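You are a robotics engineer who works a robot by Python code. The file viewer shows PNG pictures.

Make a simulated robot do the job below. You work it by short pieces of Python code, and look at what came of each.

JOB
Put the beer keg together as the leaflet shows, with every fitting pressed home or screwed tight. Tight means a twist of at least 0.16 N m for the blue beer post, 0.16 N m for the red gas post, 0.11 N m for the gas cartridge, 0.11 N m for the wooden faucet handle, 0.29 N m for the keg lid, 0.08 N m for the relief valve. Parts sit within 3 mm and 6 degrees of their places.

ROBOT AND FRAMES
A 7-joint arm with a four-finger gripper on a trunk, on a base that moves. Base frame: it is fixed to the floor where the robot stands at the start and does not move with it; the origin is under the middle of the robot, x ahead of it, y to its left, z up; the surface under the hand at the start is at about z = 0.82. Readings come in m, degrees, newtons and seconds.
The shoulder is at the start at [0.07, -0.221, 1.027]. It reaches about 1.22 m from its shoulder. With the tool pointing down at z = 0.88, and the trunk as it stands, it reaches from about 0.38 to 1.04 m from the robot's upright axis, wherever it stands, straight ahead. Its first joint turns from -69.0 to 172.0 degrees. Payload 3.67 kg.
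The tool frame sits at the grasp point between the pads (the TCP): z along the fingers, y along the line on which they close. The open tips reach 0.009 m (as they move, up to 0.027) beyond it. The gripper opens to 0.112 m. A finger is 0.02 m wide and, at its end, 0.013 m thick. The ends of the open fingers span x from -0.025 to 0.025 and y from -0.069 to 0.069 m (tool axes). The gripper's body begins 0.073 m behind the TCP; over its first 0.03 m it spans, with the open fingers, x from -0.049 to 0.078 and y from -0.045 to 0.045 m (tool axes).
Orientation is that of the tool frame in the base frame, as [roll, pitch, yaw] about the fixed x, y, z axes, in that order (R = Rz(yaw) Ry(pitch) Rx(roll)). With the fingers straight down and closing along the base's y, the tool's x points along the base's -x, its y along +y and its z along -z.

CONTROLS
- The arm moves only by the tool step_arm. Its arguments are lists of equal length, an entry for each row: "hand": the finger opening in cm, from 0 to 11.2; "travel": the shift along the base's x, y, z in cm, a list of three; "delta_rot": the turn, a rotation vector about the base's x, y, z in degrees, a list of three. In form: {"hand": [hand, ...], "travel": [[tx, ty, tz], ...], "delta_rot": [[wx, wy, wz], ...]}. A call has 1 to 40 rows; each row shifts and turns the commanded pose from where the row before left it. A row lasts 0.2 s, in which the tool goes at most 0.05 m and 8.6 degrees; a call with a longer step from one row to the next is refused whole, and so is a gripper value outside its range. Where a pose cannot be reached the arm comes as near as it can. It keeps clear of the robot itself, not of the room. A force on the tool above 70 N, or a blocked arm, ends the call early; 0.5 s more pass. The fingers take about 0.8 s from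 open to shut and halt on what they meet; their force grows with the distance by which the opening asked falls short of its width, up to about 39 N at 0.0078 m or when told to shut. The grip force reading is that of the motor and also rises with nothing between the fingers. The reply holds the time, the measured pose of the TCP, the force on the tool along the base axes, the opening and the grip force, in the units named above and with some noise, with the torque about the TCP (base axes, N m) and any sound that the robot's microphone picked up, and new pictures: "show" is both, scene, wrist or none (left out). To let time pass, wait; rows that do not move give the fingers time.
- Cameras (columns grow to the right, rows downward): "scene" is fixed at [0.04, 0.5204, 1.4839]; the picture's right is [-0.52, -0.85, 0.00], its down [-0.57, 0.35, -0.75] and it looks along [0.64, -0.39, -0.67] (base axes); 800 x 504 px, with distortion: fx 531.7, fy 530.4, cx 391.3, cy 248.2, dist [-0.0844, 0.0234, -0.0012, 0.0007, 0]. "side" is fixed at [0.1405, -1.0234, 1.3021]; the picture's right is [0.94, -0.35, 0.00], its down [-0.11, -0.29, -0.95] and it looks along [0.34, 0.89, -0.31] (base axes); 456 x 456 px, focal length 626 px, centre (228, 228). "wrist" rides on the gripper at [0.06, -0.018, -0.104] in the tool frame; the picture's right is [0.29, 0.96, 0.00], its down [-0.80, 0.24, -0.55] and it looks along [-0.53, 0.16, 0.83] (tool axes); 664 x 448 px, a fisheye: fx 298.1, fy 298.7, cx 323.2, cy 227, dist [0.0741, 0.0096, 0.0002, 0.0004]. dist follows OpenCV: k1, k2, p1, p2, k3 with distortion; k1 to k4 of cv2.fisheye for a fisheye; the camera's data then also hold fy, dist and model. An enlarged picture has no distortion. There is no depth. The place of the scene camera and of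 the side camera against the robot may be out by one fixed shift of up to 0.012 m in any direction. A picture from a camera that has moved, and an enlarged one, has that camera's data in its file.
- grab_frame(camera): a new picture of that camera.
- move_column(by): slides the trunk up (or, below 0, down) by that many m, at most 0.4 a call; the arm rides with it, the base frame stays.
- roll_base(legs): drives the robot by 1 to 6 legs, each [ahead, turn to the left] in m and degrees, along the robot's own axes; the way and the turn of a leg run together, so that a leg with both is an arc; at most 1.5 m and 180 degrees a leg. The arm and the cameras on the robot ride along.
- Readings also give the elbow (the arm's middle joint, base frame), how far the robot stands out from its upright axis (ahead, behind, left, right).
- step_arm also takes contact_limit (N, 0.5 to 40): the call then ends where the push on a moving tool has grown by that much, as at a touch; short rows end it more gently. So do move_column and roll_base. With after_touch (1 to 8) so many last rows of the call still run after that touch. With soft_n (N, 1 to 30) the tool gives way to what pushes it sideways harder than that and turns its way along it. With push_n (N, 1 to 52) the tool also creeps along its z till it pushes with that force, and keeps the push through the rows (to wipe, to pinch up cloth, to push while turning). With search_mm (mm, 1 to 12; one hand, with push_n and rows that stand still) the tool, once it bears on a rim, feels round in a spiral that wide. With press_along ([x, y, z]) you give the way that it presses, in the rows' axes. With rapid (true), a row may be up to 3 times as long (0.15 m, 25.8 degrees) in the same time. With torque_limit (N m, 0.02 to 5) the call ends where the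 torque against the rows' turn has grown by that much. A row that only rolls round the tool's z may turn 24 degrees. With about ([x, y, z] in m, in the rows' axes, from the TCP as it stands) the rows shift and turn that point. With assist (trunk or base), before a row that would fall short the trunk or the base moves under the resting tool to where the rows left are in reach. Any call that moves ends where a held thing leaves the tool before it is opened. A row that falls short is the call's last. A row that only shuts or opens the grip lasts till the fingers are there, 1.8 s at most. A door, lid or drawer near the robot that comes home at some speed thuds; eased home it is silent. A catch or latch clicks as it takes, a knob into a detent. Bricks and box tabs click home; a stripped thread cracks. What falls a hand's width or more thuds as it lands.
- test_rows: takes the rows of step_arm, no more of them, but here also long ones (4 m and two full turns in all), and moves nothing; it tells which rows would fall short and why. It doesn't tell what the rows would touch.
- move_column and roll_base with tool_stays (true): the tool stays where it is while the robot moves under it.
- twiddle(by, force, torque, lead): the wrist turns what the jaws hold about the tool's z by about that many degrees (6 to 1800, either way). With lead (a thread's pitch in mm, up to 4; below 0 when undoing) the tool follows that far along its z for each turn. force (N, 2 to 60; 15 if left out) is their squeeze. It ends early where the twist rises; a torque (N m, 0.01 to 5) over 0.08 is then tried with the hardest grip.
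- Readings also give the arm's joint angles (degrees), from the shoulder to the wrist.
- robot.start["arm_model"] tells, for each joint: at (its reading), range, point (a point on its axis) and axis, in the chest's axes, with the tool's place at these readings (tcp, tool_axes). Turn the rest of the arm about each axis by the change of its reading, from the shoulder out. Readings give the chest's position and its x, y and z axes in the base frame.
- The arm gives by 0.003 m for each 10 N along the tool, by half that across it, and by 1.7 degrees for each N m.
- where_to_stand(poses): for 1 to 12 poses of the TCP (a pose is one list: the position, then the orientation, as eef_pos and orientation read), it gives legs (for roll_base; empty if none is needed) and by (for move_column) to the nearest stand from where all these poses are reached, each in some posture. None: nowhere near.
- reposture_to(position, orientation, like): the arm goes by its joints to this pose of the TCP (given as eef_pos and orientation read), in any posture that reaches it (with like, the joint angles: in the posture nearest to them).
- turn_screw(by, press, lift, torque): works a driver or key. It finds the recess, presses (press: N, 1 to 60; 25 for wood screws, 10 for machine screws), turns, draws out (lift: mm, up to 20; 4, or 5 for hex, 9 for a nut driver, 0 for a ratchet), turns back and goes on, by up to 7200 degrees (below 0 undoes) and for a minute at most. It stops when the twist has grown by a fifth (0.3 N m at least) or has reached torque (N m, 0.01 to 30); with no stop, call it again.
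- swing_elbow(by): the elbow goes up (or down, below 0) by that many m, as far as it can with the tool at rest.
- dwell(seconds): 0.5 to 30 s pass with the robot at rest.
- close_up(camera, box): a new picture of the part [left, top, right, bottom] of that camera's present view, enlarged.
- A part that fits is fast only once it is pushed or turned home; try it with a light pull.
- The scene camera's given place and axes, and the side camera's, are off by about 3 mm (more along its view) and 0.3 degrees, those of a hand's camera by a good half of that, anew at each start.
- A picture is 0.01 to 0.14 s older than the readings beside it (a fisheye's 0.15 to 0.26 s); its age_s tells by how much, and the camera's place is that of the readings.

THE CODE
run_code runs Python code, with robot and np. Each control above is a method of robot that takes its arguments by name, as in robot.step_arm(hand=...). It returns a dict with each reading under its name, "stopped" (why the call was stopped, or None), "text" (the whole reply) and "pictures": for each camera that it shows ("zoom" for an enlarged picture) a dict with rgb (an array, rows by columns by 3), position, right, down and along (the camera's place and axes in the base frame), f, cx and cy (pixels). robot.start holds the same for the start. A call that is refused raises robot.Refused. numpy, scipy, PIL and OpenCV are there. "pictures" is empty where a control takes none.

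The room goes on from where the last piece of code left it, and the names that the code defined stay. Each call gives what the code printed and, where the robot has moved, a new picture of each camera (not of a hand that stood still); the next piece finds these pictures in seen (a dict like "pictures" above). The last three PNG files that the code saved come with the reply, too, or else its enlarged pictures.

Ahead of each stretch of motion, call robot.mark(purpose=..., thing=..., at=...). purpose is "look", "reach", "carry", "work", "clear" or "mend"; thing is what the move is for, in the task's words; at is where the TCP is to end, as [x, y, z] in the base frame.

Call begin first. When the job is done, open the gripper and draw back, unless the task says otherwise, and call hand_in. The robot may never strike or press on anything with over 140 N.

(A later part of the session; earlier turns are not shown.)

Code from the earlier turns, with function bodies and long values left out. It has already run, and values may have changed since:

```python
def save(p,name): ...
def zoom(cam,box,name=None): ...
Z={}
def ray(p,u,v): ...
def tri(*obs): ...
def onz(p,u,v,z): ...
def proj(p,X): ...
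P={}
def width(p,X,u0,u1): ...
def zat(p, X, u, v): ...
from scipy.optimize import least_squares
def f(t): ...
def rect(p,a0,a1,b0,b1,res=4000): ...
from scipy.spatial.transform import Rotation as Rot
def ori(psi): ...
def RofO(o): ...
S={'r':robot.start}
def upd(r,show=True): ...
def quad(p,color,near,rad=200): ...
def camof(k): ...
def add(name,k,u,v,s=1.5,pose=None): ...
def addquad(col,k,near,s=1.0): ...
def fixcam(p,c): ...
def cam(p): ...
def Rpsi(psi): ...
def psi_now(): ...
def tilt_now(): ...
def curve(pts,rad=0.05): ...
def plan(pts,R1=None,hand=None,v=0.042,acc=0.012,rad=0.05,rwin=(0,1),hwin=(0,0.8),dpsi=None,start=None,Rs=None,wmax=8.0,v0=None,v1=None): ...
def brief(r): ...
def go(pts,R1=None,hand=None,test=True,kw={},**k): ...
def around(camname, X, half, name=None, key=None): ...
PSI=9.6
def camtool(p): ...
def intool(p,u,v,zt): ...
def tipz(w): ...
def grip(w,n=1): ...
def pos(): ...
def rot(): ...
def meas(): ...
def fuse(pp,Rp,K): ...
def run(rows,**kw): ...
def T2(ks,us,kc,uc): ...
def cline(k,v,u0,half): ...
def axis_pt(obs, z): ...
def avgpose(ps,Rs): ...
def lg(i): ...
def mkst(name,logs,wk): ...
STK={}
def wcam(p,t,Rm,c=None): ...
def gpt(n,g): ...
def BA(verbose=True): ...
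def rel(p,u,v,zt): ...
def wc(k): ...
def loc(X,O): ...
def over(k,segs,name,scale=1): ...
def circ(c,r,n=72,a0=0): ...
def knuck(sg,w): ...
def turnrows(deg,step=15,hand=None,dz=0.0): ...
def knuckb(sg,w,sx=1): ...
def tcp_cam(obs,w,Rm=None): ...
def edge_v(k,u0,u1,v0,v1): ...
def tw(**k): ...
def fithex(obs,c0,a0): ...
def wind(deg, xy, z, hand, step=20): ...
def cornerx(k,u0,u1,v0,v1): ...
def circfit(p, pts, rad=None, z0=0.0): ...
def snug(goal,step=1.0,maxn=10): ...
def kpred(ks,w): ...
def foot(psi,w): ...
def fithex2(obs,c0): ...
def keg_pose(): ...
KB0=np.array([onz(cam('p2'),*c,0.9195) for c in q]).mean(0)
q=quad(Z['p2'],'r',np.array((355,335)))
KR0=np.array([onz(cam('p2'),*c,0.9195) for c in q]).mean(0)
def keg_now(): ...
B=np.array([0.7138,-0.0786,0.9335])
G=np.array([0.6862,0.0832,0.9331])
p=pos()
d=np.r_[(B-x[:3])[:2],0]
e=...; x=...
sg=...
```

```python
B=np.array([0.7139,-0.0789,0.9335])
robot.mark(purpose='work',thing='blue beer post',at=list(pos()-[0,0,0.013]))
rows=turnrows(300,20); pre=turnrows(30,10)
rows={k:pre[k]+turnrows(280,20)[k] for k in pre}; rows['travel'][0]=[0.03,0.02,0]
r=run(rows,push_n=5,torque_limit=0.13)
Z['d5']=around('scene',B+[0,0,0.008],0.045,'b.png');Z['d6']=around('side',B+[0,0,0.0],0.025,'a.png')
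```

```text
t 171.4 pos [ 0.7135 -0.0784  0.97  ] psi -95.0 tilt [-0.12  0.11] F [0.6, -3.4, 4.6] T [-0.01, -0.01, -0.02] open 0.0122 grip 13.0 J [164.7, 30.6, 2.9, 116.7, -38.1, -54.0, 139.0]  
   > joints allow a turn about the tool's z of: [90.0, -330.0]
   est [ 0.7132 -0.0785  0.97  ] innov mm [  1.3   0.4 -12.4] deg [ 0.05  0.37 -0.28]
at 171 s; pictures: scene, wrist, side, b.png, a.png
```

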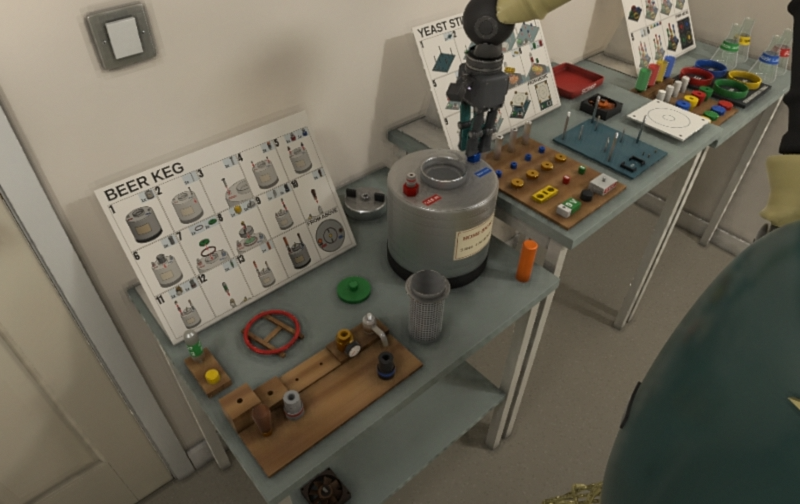

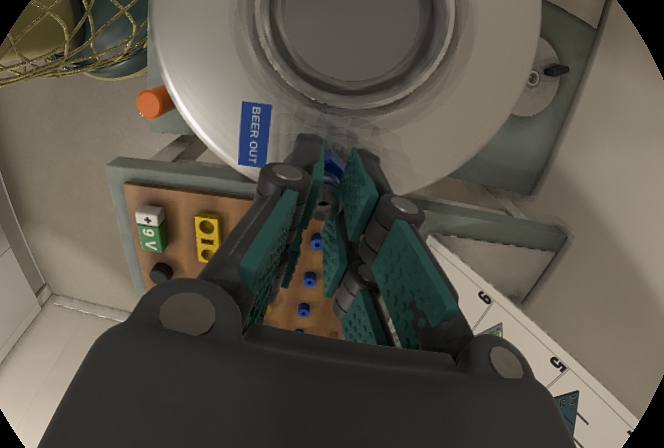

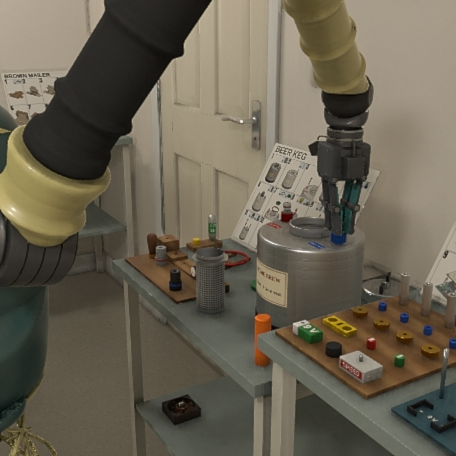

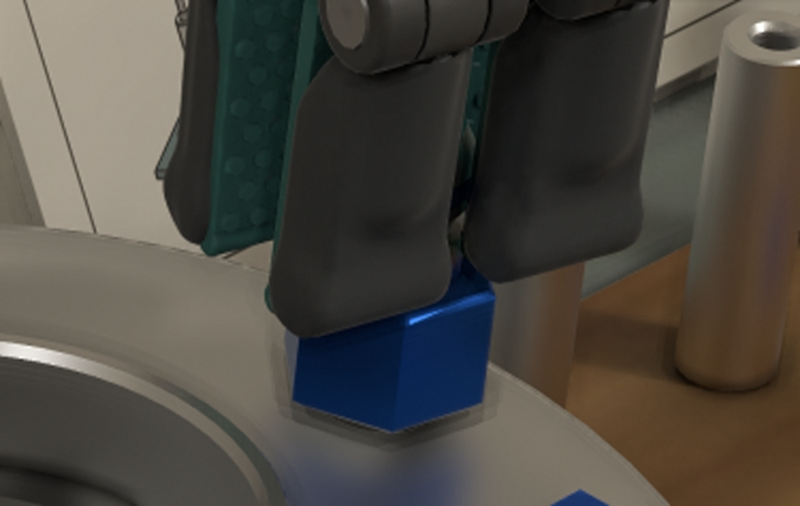

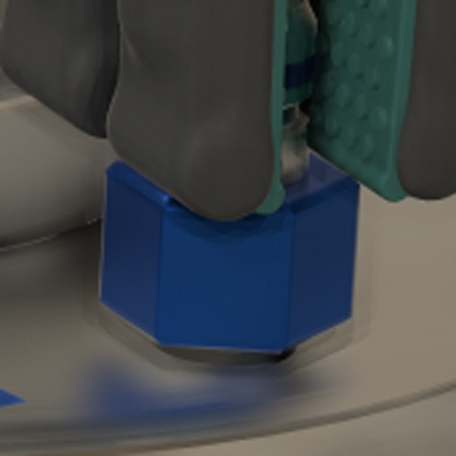

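```python
x,e=fithex2([('d6',(100,300)),('d6',(155,345)),('d6',(285,353)),('d6',(352,317)),('d5',(293,402)),('d5',(393,433)),('d5',(484,403))],pos()-[0,0,0.046]); print(x,e,'left deg',(x[2]-0.9208)/0.0015*360)
def cat(*rs): return {k:sum((r_[k] for r_ in rs),[]) for k in rs[0]}
def still(w,n=1,d=(0,0,0)): return dict(hand=[w]*n,travel=[(np.array(d)*100/n).tolist()]*n,delta_rot=[[0,0,0]]*n)
def back(deg,w,d=(0,0,0),step=24):
    n=int(np.ceil(deg/step)); return dict(hand=[w]*n,travel=[(np.array(d)*100/n).tolist()]*n,delta_rot=[[0,0,deg/n]]*n)
rows=cat(still(2.3),back(305,2.3,(0.0001,-0.0005,0.0005),22))
print(robot.test_rows(**rows)['text'])
r=run(rows)
zw=zoom('wrist',[290,175,356,241],'b.png')
```

```text
[ 0.714  -0.0788  0.9235 27.7572  0.0145] [-2.6  2.9  1.2 -2.2 -0.2 -1.6  0.2  2.8 -0.2 -1.3  0.2 -1.1 -0.8 -0.1  0.7] left deg 640.5878625010341
every row is in reach
t 176.6 pos [ 0.712  -0.077   0.9708] psi -150.0 tilt [0.02 0.06] F [-0.8, 0.0, 0.1] T [-0.01, -0.02, 0.01] open 0.0228 grip 0.2 J [143.1, 63.5, 45.5, 116.9, -69.1, -85.5, -141.6]  
   > joints allow a turn about the tool's z of: [360.0, -30.0]
   est [ 0.713  -0.0785  0.9706] innov mm [-1.3  2.   0.3] deg [-0.38  0.01  0.14]
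at 177 s; pictures: scene, wrist, side, b.png
```

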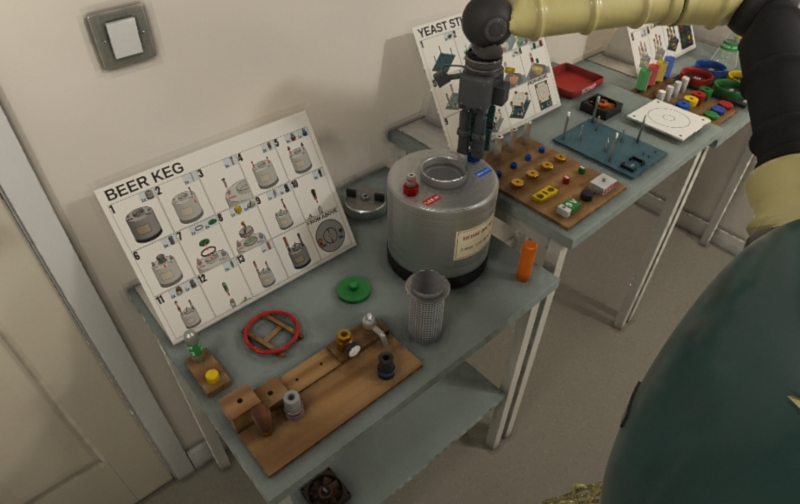

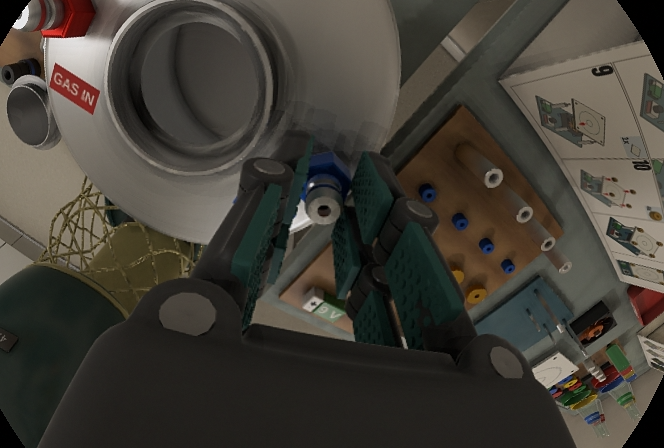

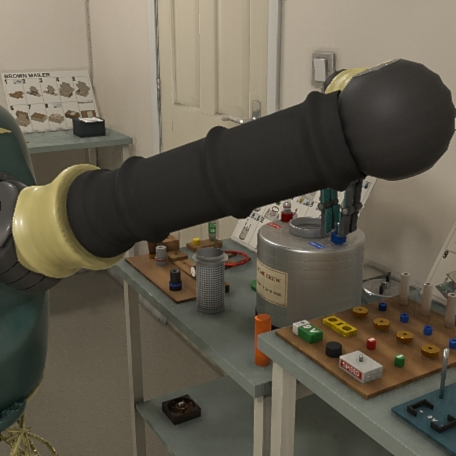

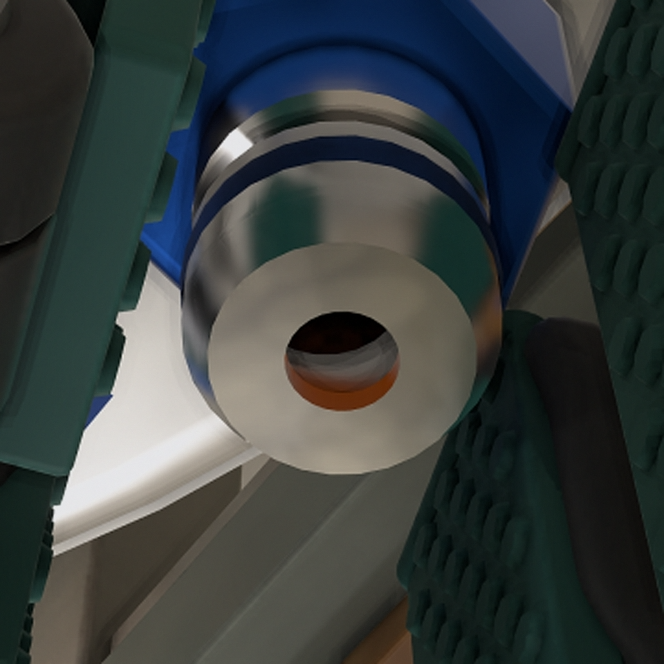

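```python
o=circfit(zw,[(208,358),(477,360),(342,241),(342,475)],0.0068,0.008); print(o, rel(zw,342,361,pos()[2]-0.9622))
d=rot().apply([np.clip(o[0],-0.001,0.001),o[1],0])
r=run(cat(still(1.9,1,d),still(0.9)))
r=run(turnrows(340,20),push_n=3,torque_limit=0.14)
Z['d5']=around('scene',B+[0,0,0.008],0.045,'b.png');Z['d6']=around('side',B+[0,0,0.0],0.025,'a.png')
```

```text
[ 0.0006 -0.0001  0.0039  0.0068] [-0.0019  0.0006  0.0084]
t 177.3 pos [ 0.7125 -0.0785  0.9712] psi -150.0 tilt [ 0.03 -0.03] F [0.4, -4.6, 1.1] T [-0.04, -0.01, -0.04] open 0.0131 grip 15.3 J [143.1, 63.4, 45.5, 116.8, -69.1, -85.6, -141.5]  
   > joints allow a turn about the tool's z of: [360.0, -30.0]
   est [ 0.7132 -0.0782  0.9707] innov mm [-1.  -0.4  0.6] deg [-0.37 -0.04  0.01]
t 182.4 pos [ 0.713  -0.0781  0.9676] psi -129.9 tilt [ 0.01 -0.  ] F [-1.2, -8.0, 1.4] T [-0.11, -0.04, -0.02] open 0.0131 grip 14.5 J [161.9, 6.2, -13.6, 116.8, -2.2, -44.2, 141.4]  
   > joints allow a turn about the tool's z of: [60.0, -360.0]
   est [ 0.713  -0.0781  0.9676] innov mm [-0.2  0.1 -3.1] deg [0.02 0.04 0.11]
at 182 s; pictures: scene, wrist, side, b.png, a.png
```

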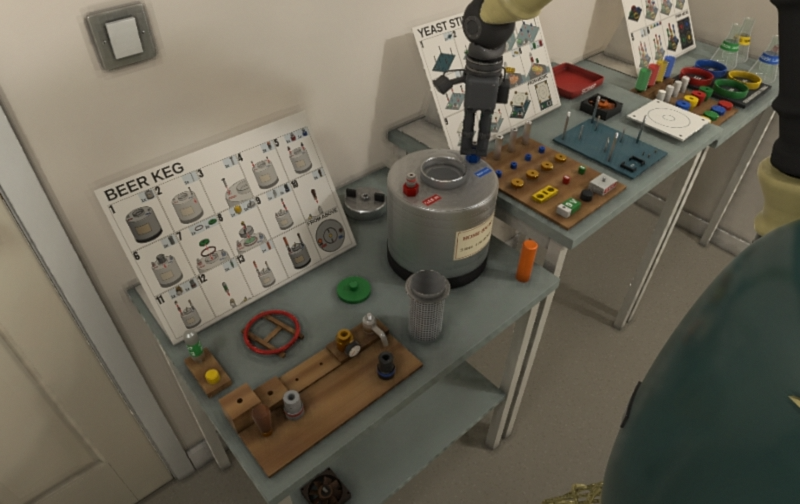

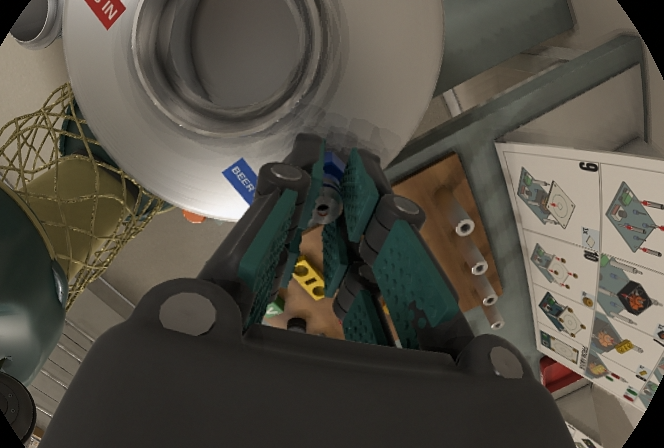

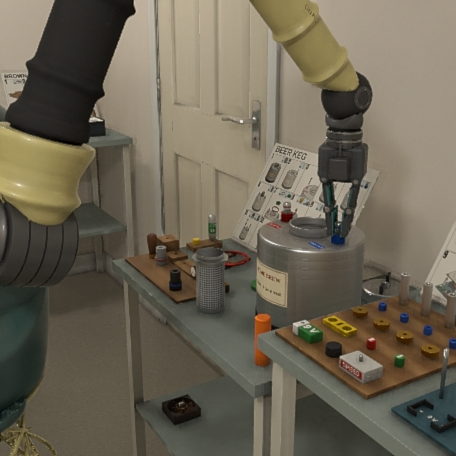

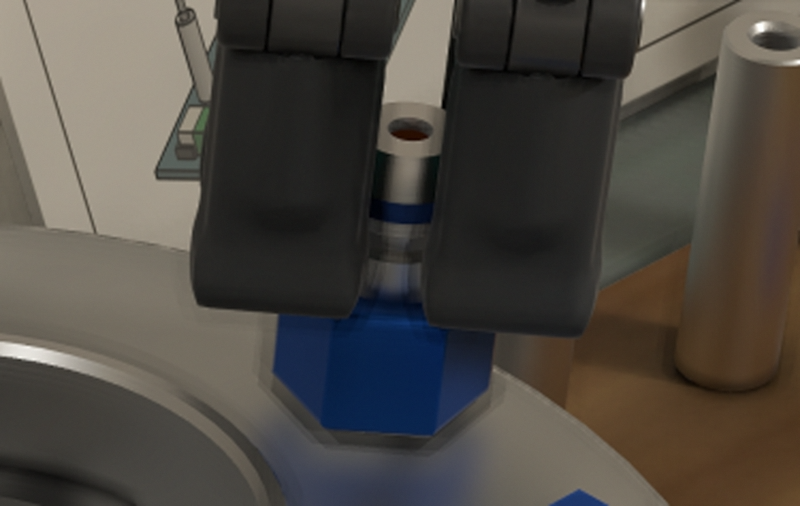

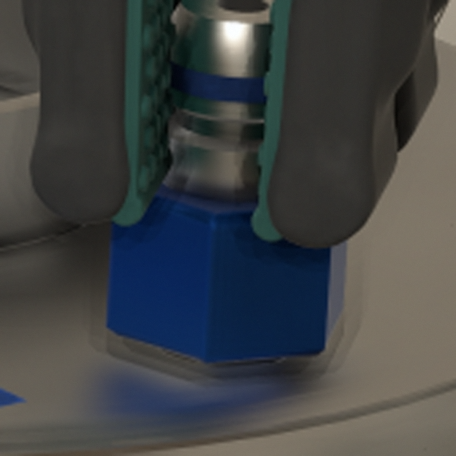

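```python
x,e=fithex2([('d6',(106,328)),('d6',(207,362)),('d6',(322,355)),('d5',(272,373)),('d5',(321,429)),('d5',(432,435)),('d5',(489,388))],pos()-[0,0,0.046]); print(x,e,'left deg',(x[2]-0.9208)/0.0015*360)
r=run(cat(still(2.3,1,(-0.0002,-0.0011,0.0012)),back(340,2.3,(0,0,0),22)))
r=run(still(0.85))
F=np.array(r['wrist_force']); 
rows=cat(turnrows(200,20),turnrows(150,10)); rows['travel'][0]=[F[0]*0.012,F[1]*0.012,0]
r=run(rows,push_n=2,torque_limit=0.17)
Z['d5']=around('scene',B+[0,0,0.008],0.045,'b.png');Z['d6']=around('side',B+[0,0,0.0],0.025,'a.png')
```

```text
[ 0.7142 -0.0786  0.9221 51.0076  0.0144] [ 0.5  2.3 -2.2 -0.3  1.5 -1.8 -0.9 -0.4  1.5 -1.6  0.   0.7 -0.7  0.9  0. ] left deg 304.01178795393946
t 187.0 pos [ 0.7129 -0.0789  0.9661] psi -149.9 tilt [0.01 0.03] F [0.4, 0.4, 0.5] T [0.02, 0.01, -0.01] open 0.0234 grip 0.0 J [148.7, 60.8, 37.7, 117.1, -66.8, -81.3, -143.2]  
   > joints allow a turn about the tool's z of: [360.0, -30.0]
   est [ 0.7129 -0.0791  0.9661] innov mm [ 0.1  0.3 -2.7] deg [ 0.14 -0.03  0.02]
t 187.7 pos [ 0.7138 -0.0799  0.9671] psi -149.9 tilt [0.04 0.07] F [1.5, 0.3, 1.7] T [-0.06, -0.02, 0.0] open 0.0123 grip 15.3 J [148.8, 60.9, 37.7, 117.1, -66.8, -81.3, -143.3]  
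   > mean force: [0.42, 0.31, 1.98]
   > joints allow a turn about the tool's z of: [360.0, -30.0]
   est [ 0.7131 -0.0793  0.9663] innov mm [ 0.9 -0.8  1. ] deg [ 0.16 -0.11  0.12]
t 193.8 pos [ 0.7132 -0.0787  0.9654] psi -140.1 tilt [0.19 0.17] F [2.4, -1.7, 1.8] T [0.05, -0.11, 0.0] open 0.0123 grip 14.8 J [157.5, -7.0, -23.5, 117.0, 20.9, -46.3, 130.5]  
   > joints allow a turn about the tool's z of: [30.0, -360.0]
   est [ 0.7132 -0.0788  0.9656] innov mm [-0.1  0.6 -0.9] deg [ 0.12 -0.2  -0.21]
at 194 s; pictures: scene, wrist, side, b.png, a.png
```

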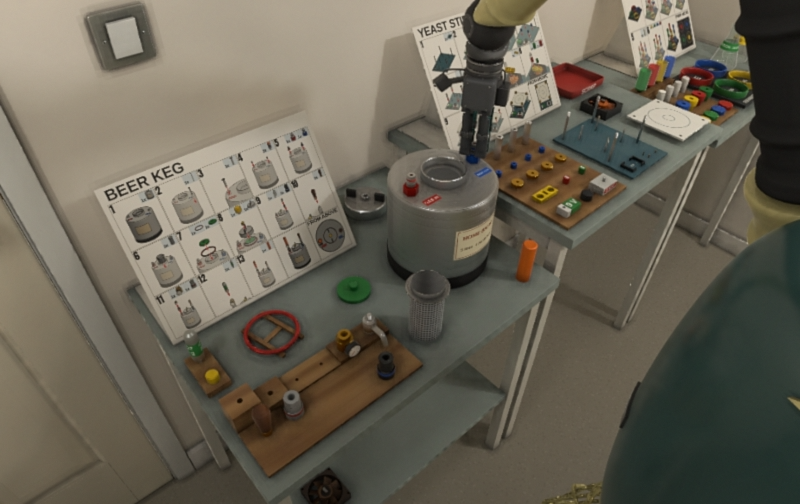

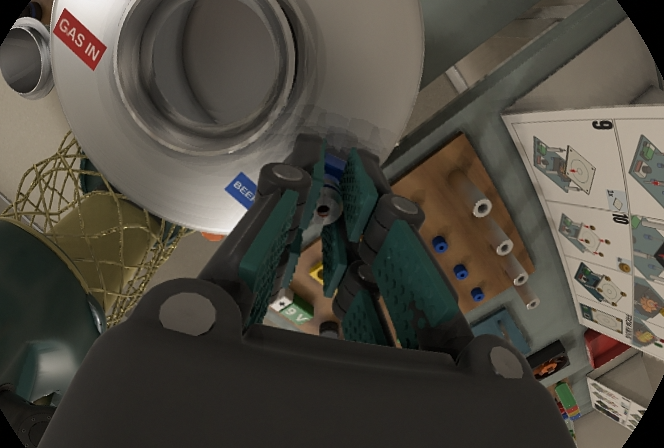

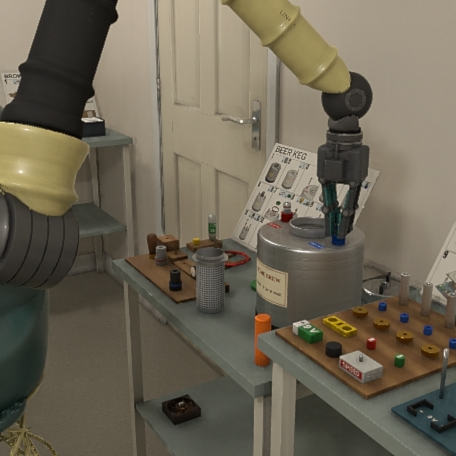

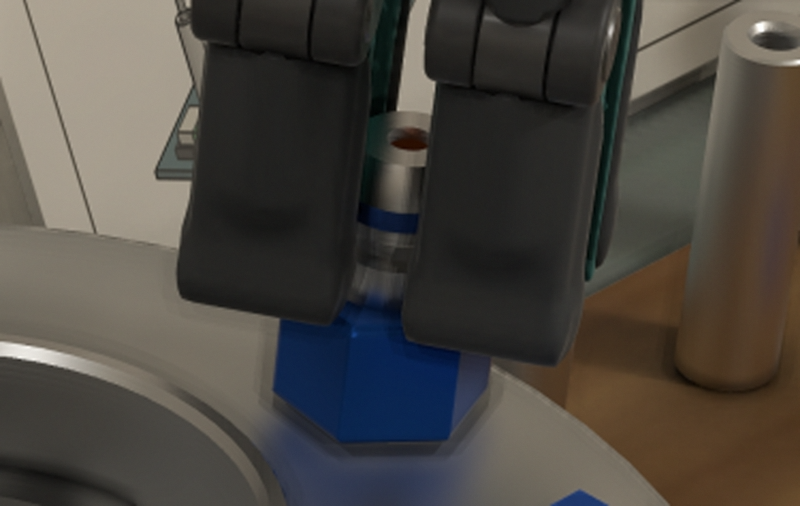

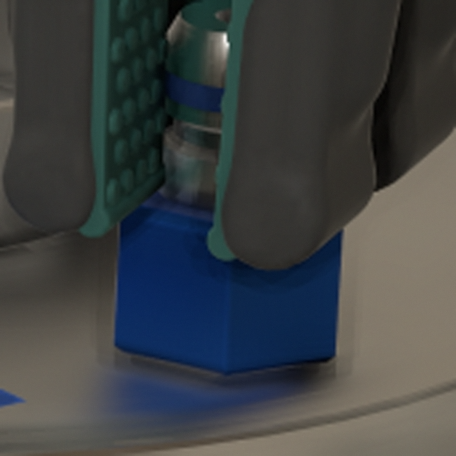

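```python
x,e=fithex2([('d6',(115,347)),('d6',(224,374)),('d6',(335,358)),('d5',(274,388)),('d5',(339,441)),('d5',(449,439)),('d5',(488,386))],pos()-[0,0,0.046]); print(x,e,'left deg',(x[2]-0.9208)/0.0015*360)
print(P['bBL'],P['rBL'])
```

```text
[ 0.714  -0.0789  0.9209 60.1535  0.0144] [-0.4 -0.2  0.8 -0.4 -0.4  0.6 -0.6  1.   0.6 -1.2 -0.7 -0.4  0.8  0.6  0.1] left deg 34.99763644295939
[ 0.6777 -0.0541  0.9195] [0.6547 0.08   0.9194]
at 194 s; pictures: none, as the robot has not moved
```

```python
r=run(cat(still(2.3,1,(0.0002,-0.0002,0.003)),back(180,2.3,(0,0,0),22),still(0.7)))
F=np.array(r['wrist_force']); 
rows=turnrows(160,8); rows['travel'][0]=[F[0]*0.01,F[1]*0.01,0]
r=run(rows,torque_limit=0.19)
Z['d5']=around('scene',B+[0,0,0.008],0.045,'b.png');Z['d6']=around('side',B+[0,0,0.0],0.025,'a.png')
```

```text
t 196.9 pos [ 0.7136 -0.0792  0.9682] psi 40.1 tilt [-0.18 -0.12] F [-0.5, 1.4, 0.6] T [0.01, -0.01, 0.02] open 0.0123 grip 24.2 J [164.1, 34.3, 5.7, 116.8, -42.8, -56.5, 7.6]  
   > joints allow a turn about the tool's z of: [210.0, -200.0]
   est [ 0.7135 -0.0791  0.9685] innov mm [ 0.2 -0.2 -0.4] deg [ 0.18 -0.05  0.46]
t 201.2 pos [ 0.7135 -0.0792  0.9679] psi -98.8 tilt [0.11 0.19] F [2.2, -2.3, -0.4] T [-0.06, -0.01, -0.13] open 0.0122 grip 22.5 J [160.9, 1.8, -16.8, 117.0, 5.7, -44.2, 103.1] STOP stopped in row 18: the torque grew by the amount asked; the commanded pose is now the measured one
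   > joints allow a turn about the tool's z of: [70.0, -340.0]
   > stopped in row 18: the torque grew by the amount asked; the commanded pose is now the measured one
   est [ 0.7135 -0.0791  0.968 ] innov mm [ 0.1 -0.3 -0.6] deg [-0.04 -0.07 21.14]
at 201 s; pictures: scene, wrist, side, b.png, a.png
```

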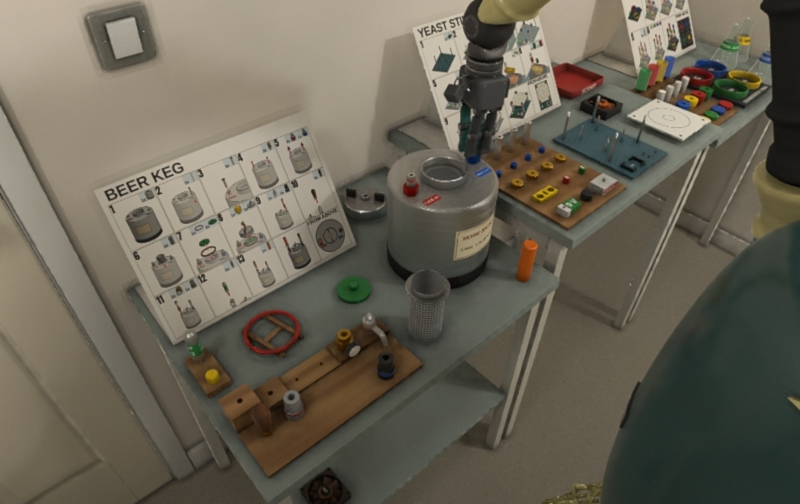

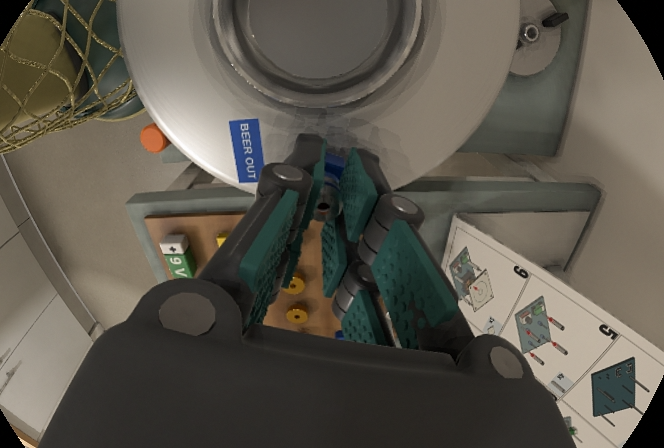

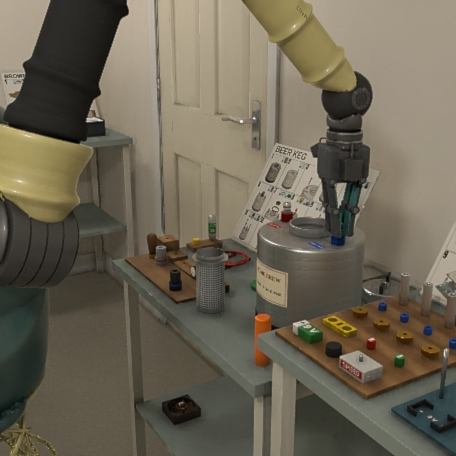

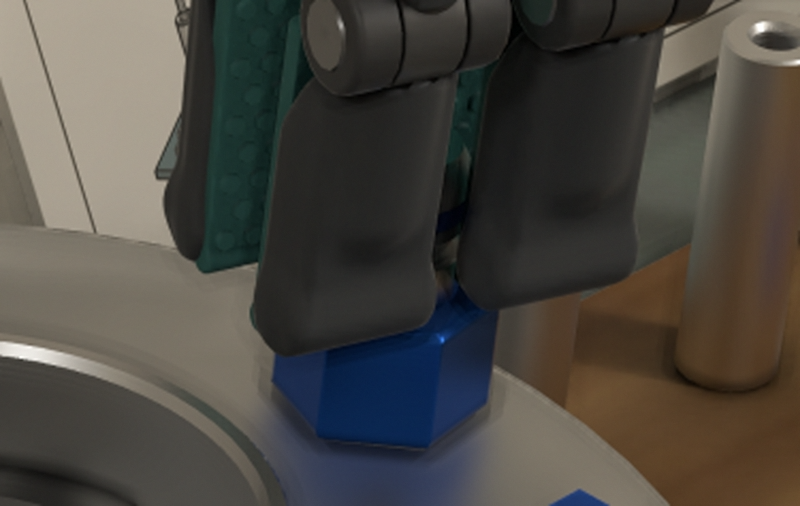

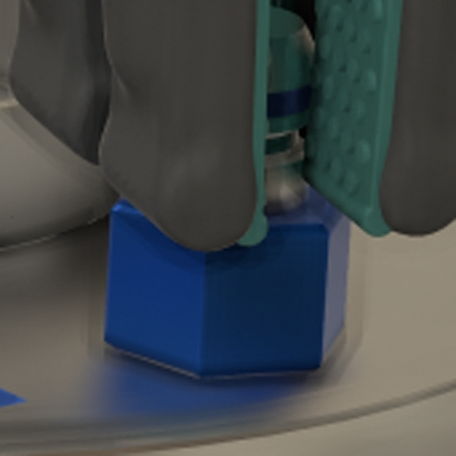

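```python
x,e=fithex2([('d6',(104,343)),('d6',(199,377)),('d6',(320,368)),('d5',(272,380)),('d5',(316,437)),('d5',(427,448)),('d5',(488,402))],pos()-[0,0,0.046]); print(x,e)
psi_t=((x[3]+30)%60)-30; print('psi target',psi_t)
if psi_t<-15: psi_t+=60
rows=cat(still(3.2,1,(0.0002,-0.0002,0.001)),back(psi_t-psi_now(),3.2,(0,0,0),22),still(3.2,2,(0,0,-0.0102)))
r=run(rows)
zw=zoom('wrist',[270,140,380,250],'b.png')
```

```text
[ 0.7142 -0.0788  0.9203 48.147   0.0145] [ 0.2 -0.1 -0.3 -1.1 -0.   1.4 -1.3  0.3  1.3 -0.6 -0.1 -0.4 -0.   0.5  0.3]
psi target -11.852954274368997
t 203.1 pos [ 0.7127 -0.0804  0.9566] psi -11.7 tilt [-0.23  0.11] F [-0.9, -0.1, 0.3] T [-0.03, 0.03, 0.01] open 0.0324 grip 0.1 J [163.6, 22.1, -3.2, 117.1, -27.4, -47.9, 45.6]  
   > joints allow a turn about the tool's z of: [160.0, -250.0]
   est [ 0.7134 -0.0796  0.9566] innov mm [-1.  -1.1 -2.2] deg [-0.04  0.21  0.55]
at 203 s; pictures: scene, wrist, side, b.png
```

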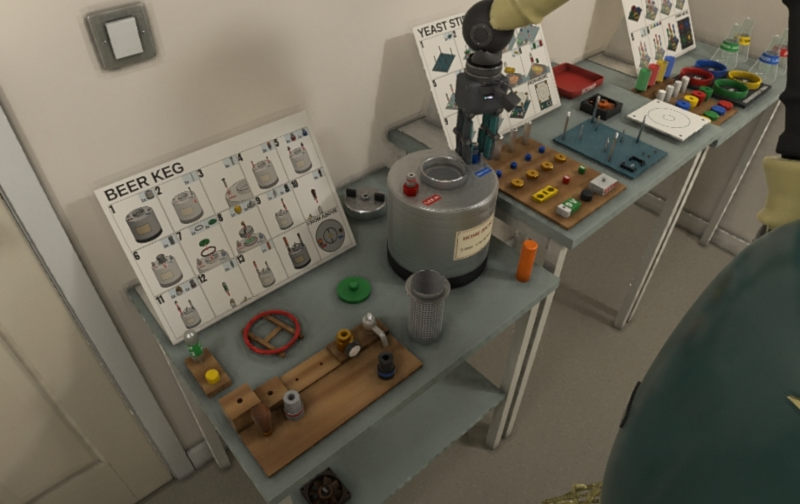

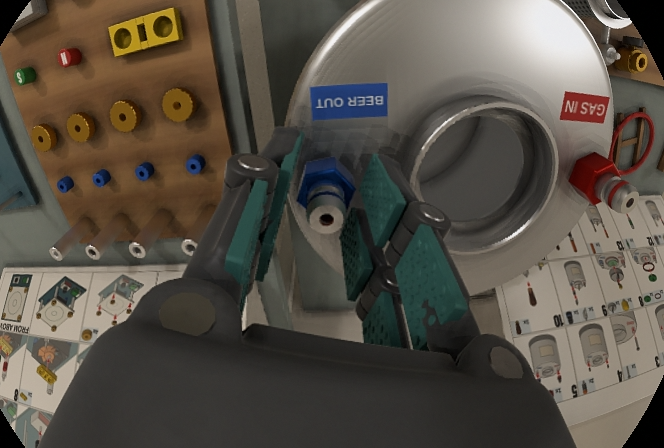

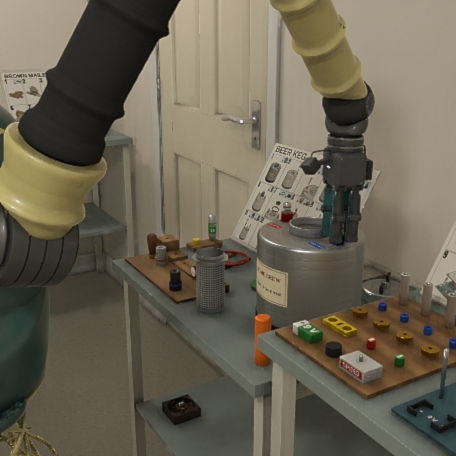

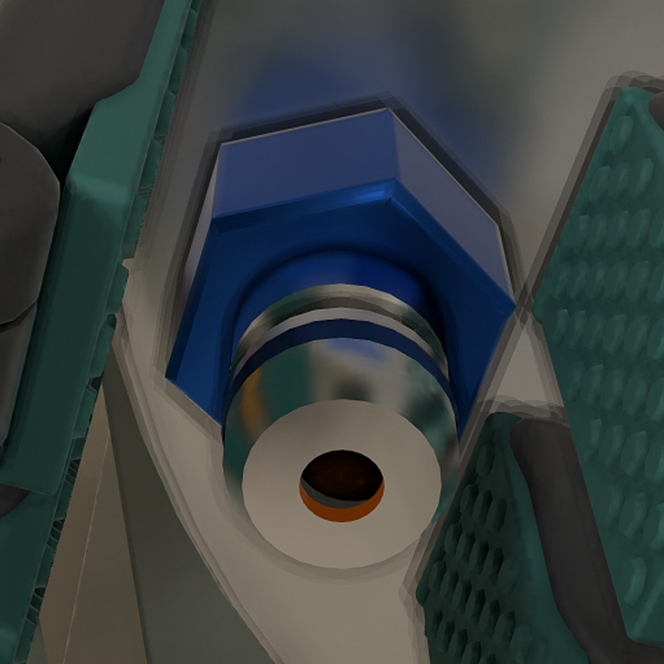

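```python
o=rel(zw,342,486,pos()[2]+0.0005-0.959); print(o)
d=rot().apply([o[0],o[1],0])
r=run(cat(still(2.9,1,d),still(1.7)))
T=snug(0.21,0.8,10)
```

```text
[ 0.0002  0.001  -0.0019]
t 203.9 pos [ 0.7123 -0.0796  0.9587] psi -11.6 tilt [-0.28  0.08] F [0.0, -4.0, 1.4] T [-0.01, -0.03, 0.03] open 0.025 grip 38.9 J [163.6, 22.0, -3.1, 117.1, -27.3, -47.9, 45.7]  
   > joints allow a turn about the tool's z of: [160.0, -250.0]
   est [ 0.7132 -0.0788  0.9571] innov mm [-1.1 -1.1  2.1] deg [-0.13  0.18  0.32]
0 Tz [0.0, -0.03, 0.22] F [-0.5, -4.0, -0.8] open 0.025 yaw 168.4 []
at 204 s; pictures: scene, wrist, side
```

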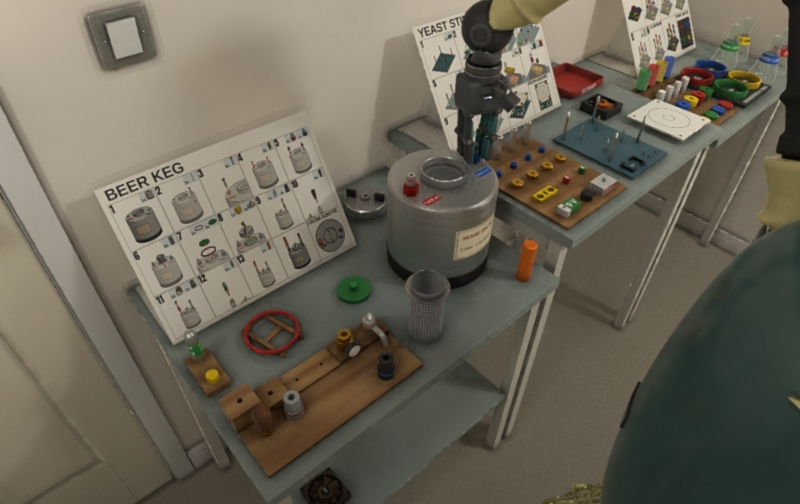

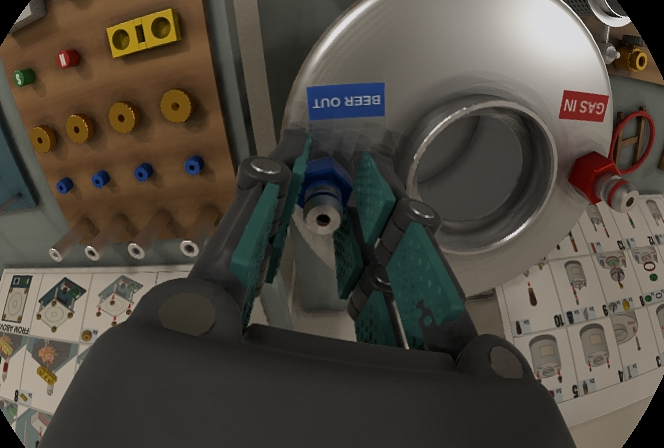

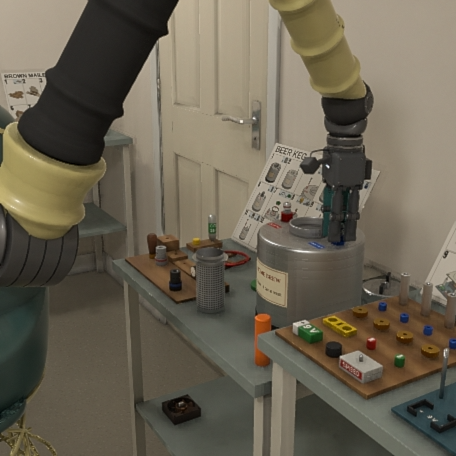

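```python
def fitcirc(obs,x0,fix={}):
    # horizontal circle (cx,cy,z,r) from rim pixels in several pictures
    def f(x):
        out=[]
        for q,pts_ in obs:
            for u,v in pts_:
                Xp=onz(q,u,v,x[2]); out.append((np.linalg.norm(Xp[:2]-x[:2])-x[3])*1000)
        return np.r_[out,[(x[i]-v)*1e4 for i,v in fix.items()]]
    s=least_squares(f,x0,x_scale=0.001); return s.x,s.fun.round(1)
q=wc('w6n'); N0=(P['beerport']+P['gasport'])/2
fx={0:N0[0],1:N0[1]}
print('inner top',fitcirc([(q,[(139,300),(330,150),(590,430),(430,598),(200,480),(500,230)])],[*N0[:2],0.936,0.04],fx))
print('ledge outer',fitcirc([(q,[(205,320),(340,162),(440,565),(260,470)])],[*N0[:2],0.92,0.038],fx))
print('hole',fitcirc([(q,[(247,330),(360,207),(567,410),(460,537),(320,480),(480,250)])],[*N0[:2],0.92,0.03],fx))
Z['bas2']=zoom('scene',[325,260,465,350],'b.png'); Z['sbas2']=zoom('side',[180,240,256,316],'a.png')
print(fitcirc([(cam('bas2'),[(485,126),(682,128),(583,55),(586,196)]),(cam('sbas2'),[(95,76),(267,74),(181,44),(181,104)])],[*P['basket'],0.03]))
```

```text
inner top (array([0.7009, 0.0007, 0.9348, 0.0405]), array([ 0.8,  0. , -0.3, -1.1,  0.2,  0.4, -0.1, -0.2]))
ledge outer (array([0.7009, 0.0007, 0.9193, 0.0386]), array([-0.3,  0.1, -0.2,  0.4, -0. , -0. ]))
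hole (array([0.7009, 0.0007, 0.917 , 0.0318]), array([-0.1, -0.1,  0.3,  1. , -0.6, -0.5,  0.1,  0.1]))
(array([0.5387, 0.1415, 0.8491, 0.0299]), array([-0.3, -0.4, -0.3, -0.4,  0.4,  0.2,  0.4,  0.4]))
at 204 s; pictures: b.png, a.png
```

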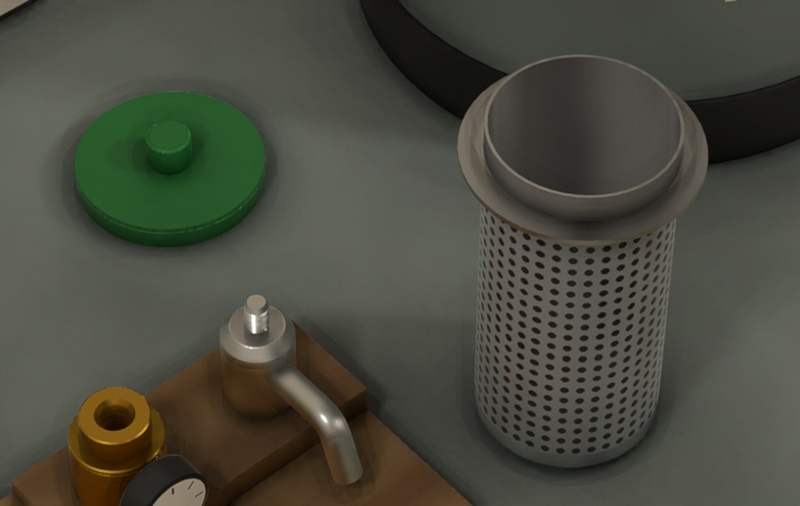

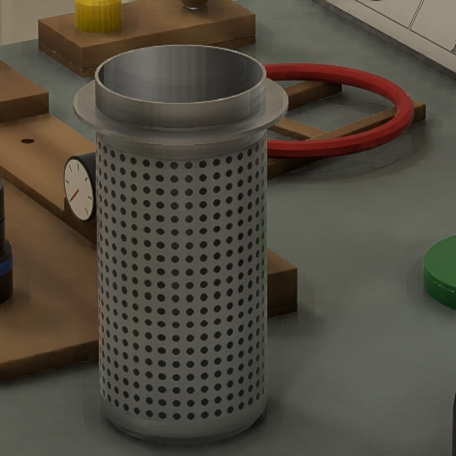

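```python
robot.mark(purpose='clear',thing='blue beer post',at=list(pos()+[0,0,0.05]))
grip(3.2)
S['p']=np.array([0.7135,-0.079,0.9578])
P['basket']=np.array([0.5387,0.1415,0.849])
tgt=P['basket']+[0,0,0.0222+0.008]
robot.mark(purpose='reach',thing='filter basket',at=list(P['basket']+[0,0,0.018]))
p=pos()
r=go([p+[0,0,0.06],[0.60,0.065,1.015],np.r_[tgt[:2],0.95],tgt],Rpsi(PSI),7.5,rad=[0.022,0.06,0.04],rwin=(0.12,0.85),hwin=(0.15,0.7))
Z['w21']=zoom('wrist',[220,90,430,300],'a.png')
around('scene',P['basket']+[0,0,0.025],0.11,'b.png','g21c');around('side',P['basket']+[0,0,0.025],0.07,'c.png','g21s');
kpred(['g21c','g21s'],r['opening'])
```

```text
t 205.1 pos [ 0.7128 -0.078   0.9581] psi -12.4 tilt [-0.33  0.09] F [-0.6, -0.2, 0.7] T [0.05, 0.0, 0.0] open 0.0317 grip 0.0 J [163.5, 21.8, -3.2, 117.0, -27.0, -47.9, 46.2]  
   > mean force: [-0.25, -1.76, -0.49]
   > joints allow a turn about the tool's z of: [160.0, -250.0]
   est [ 0.7131 -0.0786  0.9574] innov mm [-0.4  0.8  1. ] deg [0.02 0.21 0.34]
t 208.2 pos [0.5374 0.143  0.879 ] psi 9.7 tilt [0.04 0.05] F [-0.2, 0.1, 0.0] T [0.01, 0.0, 0.0] open 0.0752 grip 0.0 J [156.3, 4.4, 19.7, 128.8, -22.4, -31.9, 50.9]  
   > joints allow a turn about the tool's z of: [100.0, -260.0]
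   est [0.5381 0.1422 0.8791] innov mm [-1.3  1.5 -0.2] deg [ 0.12 -0.08  0.2 ]
   rows 13 err mm [-0.6  0.7 -0.1]
g21c {(1, 1): [331.0, 308.0], (1, -1): [201.0, 204.0], (-1, 1): [603.0, 135.0], (-1, -1): [471.0, 43.0]}
g21s {(1, 1): [73.0, 96.0], (1, -1): [219.0, 71.0], (-1, 1): [232.0, 188.0], (-1, -1): [384.0, 159.0]}
at 208 s; pictures: scene, wrist, side, a.png, b.png, c.png
```

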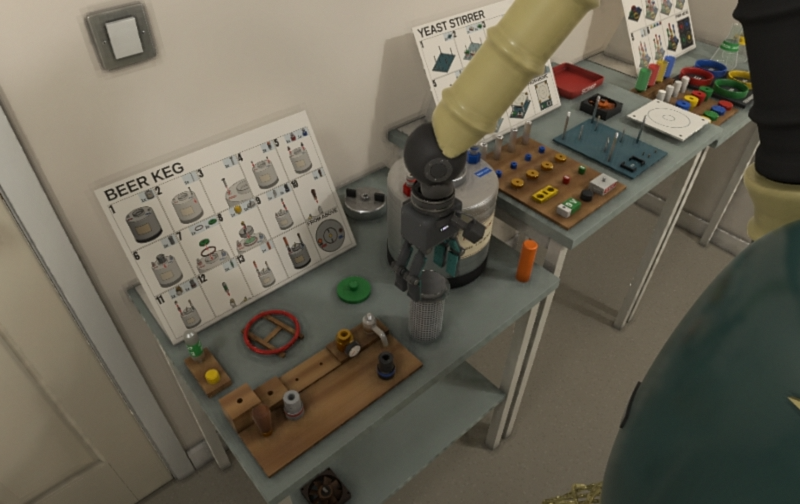

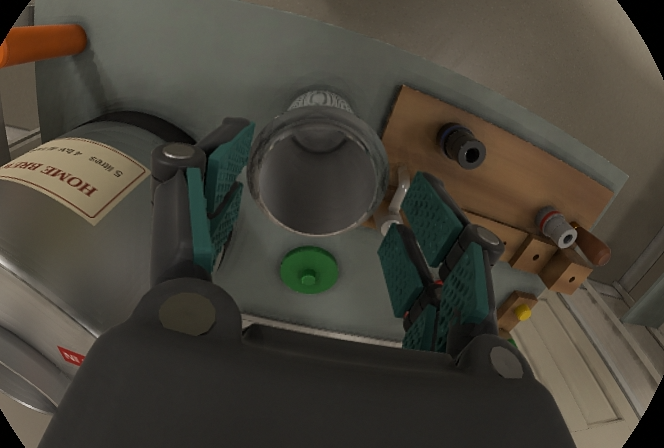

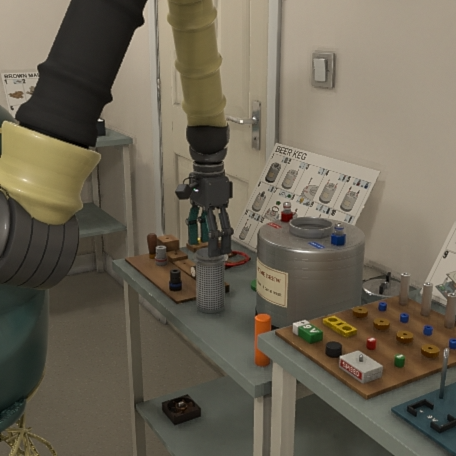

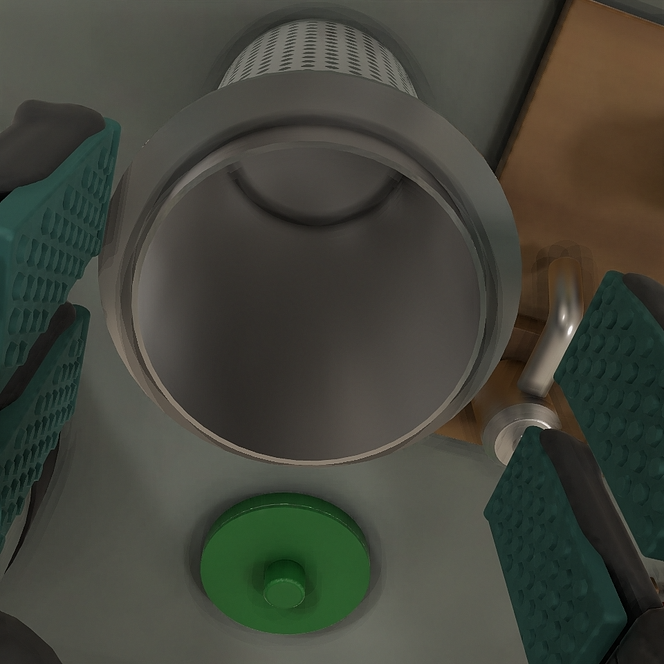

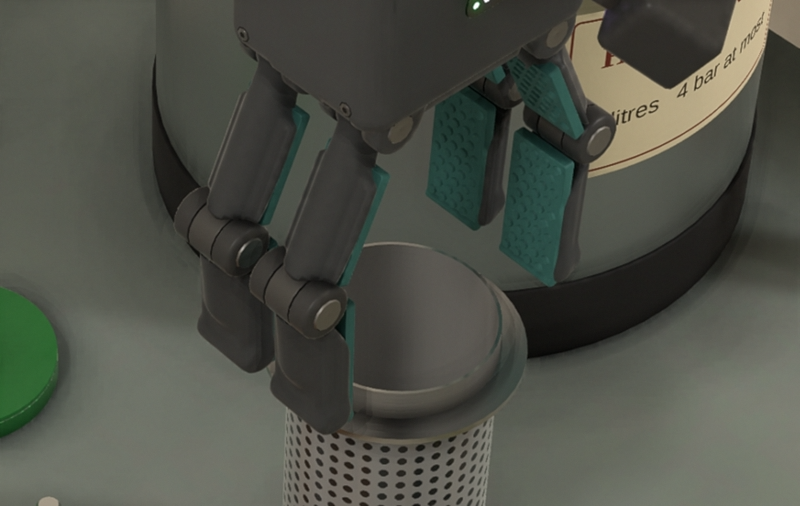

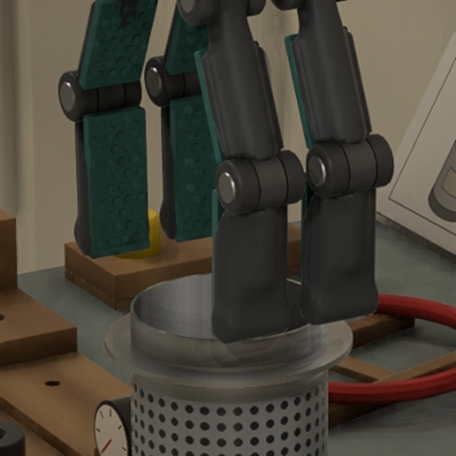

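```python
t,e=tcp_cam([('g21s',1,(67,96)),('g21s',-1,(226,187)),('g21c',1,(328,316)),('g21c',-1,(599,142))],0.0752)
f_=rot().inv().apply(P['basket']-t); w=circfit(Z['w21'],[(132,300),(487,300),(310,141),(315,464)],None,f_[2]); print(t,e,f_,w)
mkst('p21',[lg(-1)],['w21']); STK['w21']='p21'; add('cap','w21',284,594,2)
for k,n,uv in [('g21s','kw+0.0752',(67,96)),('g21s','kw-0.0752',(226,187)),('g21c','kw+0.0752',(328,316)),('g21c','kw-0.0752',(599,142))]: add('g:'+n,k,*uv,1.5,'p21')
o=(f_+w[:3])/2; assert np.linalg.norm(o[:2])<0.005
S['p']=t.copy(); d=rot().apply([o[0],o[1],0])
go([np.r_[(t+d)[:2],0.849-0.0072+0.025]],Rpsi(PSI),None,acc=0.005)
r=grip(5.5)
assert 0.056<r['opening']<0.062
N=np.r_[(B+G)[:2]/2,0.9365]; print('neck',N)
robot.mark(purpose='carry',thing='filter basket',at=list(N+[0,0,0.027]))
p=pos()
r=go([np.r_[p[:2],1.125],np.r_[N[:2],1.125],np.r_[N[:2],1.092]],Rpsi(PSI),None,rad=[0.05,0.025],acc=0.009)
around('side',N+[0,0,0.005],0.06,'a.png','h22s');around('scene',N+[0,0,0.01],0.08,'b.png','h22c');
```

```text
[0.5368 0.1442 0.8786] [-0.1 -0.1 -0.6  0.8 -1.  -0.7  0.7 -0. ] [-0.0014 -0.003   0.0296] [-0.0013 -0.0029  0.0296  0.03  ]
t 209.3 pos [0.5398 0.14   0.8667] psi 9.7 tilt [0.02 0.03] F [-0.2, -0.3, 0.3] T [0.0, 0.01, 0.02] open 0.0752 grip 0.1 J [155.2, 4.4, 19.1, 129.1, -23.6, -30.6, 51.5]  
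   > joints allow a turn about the tool's z of: [100.0, -260.0]
   est [0.5389 0.1412 0.8668] innov mm [ 1.2 -1.5 -0.1] deg [ 0.12 -0.08  0.2 ]
   rows 3 err mm [ 0.3 -0.4 -0. ]
t 210.2 pos [0.5397 0.1399 0.8666] psi 9.7 tilt [0.04 0.03] F [-0.5, 0.6, 0.2] T [0.01, -0.01, 0.0] open 0.058 grip 10.8 J [155.2, 4.4, 19.1, 129.1, -23.6, -30.7, 51.5]  
   > mean force: [0.28, 0.15, 0.77]
   > joints allow a turn about the tool's z of: [100.0, -260.0]
   est [0.5391 0.1408 0.8667] innov mm [ 0.8 -1.3 -0.2] deg [-0.01 -0.08  0.15]
neck [0.7001 0.0021 0.9365]
t 213.9 pos [ 0.7004 -0.0004  1.0921] psi 9.7 tilt [0.04 0.05] F [0.5, 0.0, -1.1] T [0.02, -0.05, 0.0] open 0.058 grip 10.9 J [158.7, 43.0, 32.6, 109.4, -48.2, -78.9, 52.6]  
   > joints allow a turn about the tool's z of: [180.0, -240.0]
   est [ 0.7002 -0.0004  1.092 ] innov mm [ 0.3 -2.6  0.1] deg [ 0.12 -0.08  0.2 ]
   rows 16 err mm [ 0.2 -2.5  0. ]
at 214 s; pictures: scene, wrist, side, a.png, b.png
```

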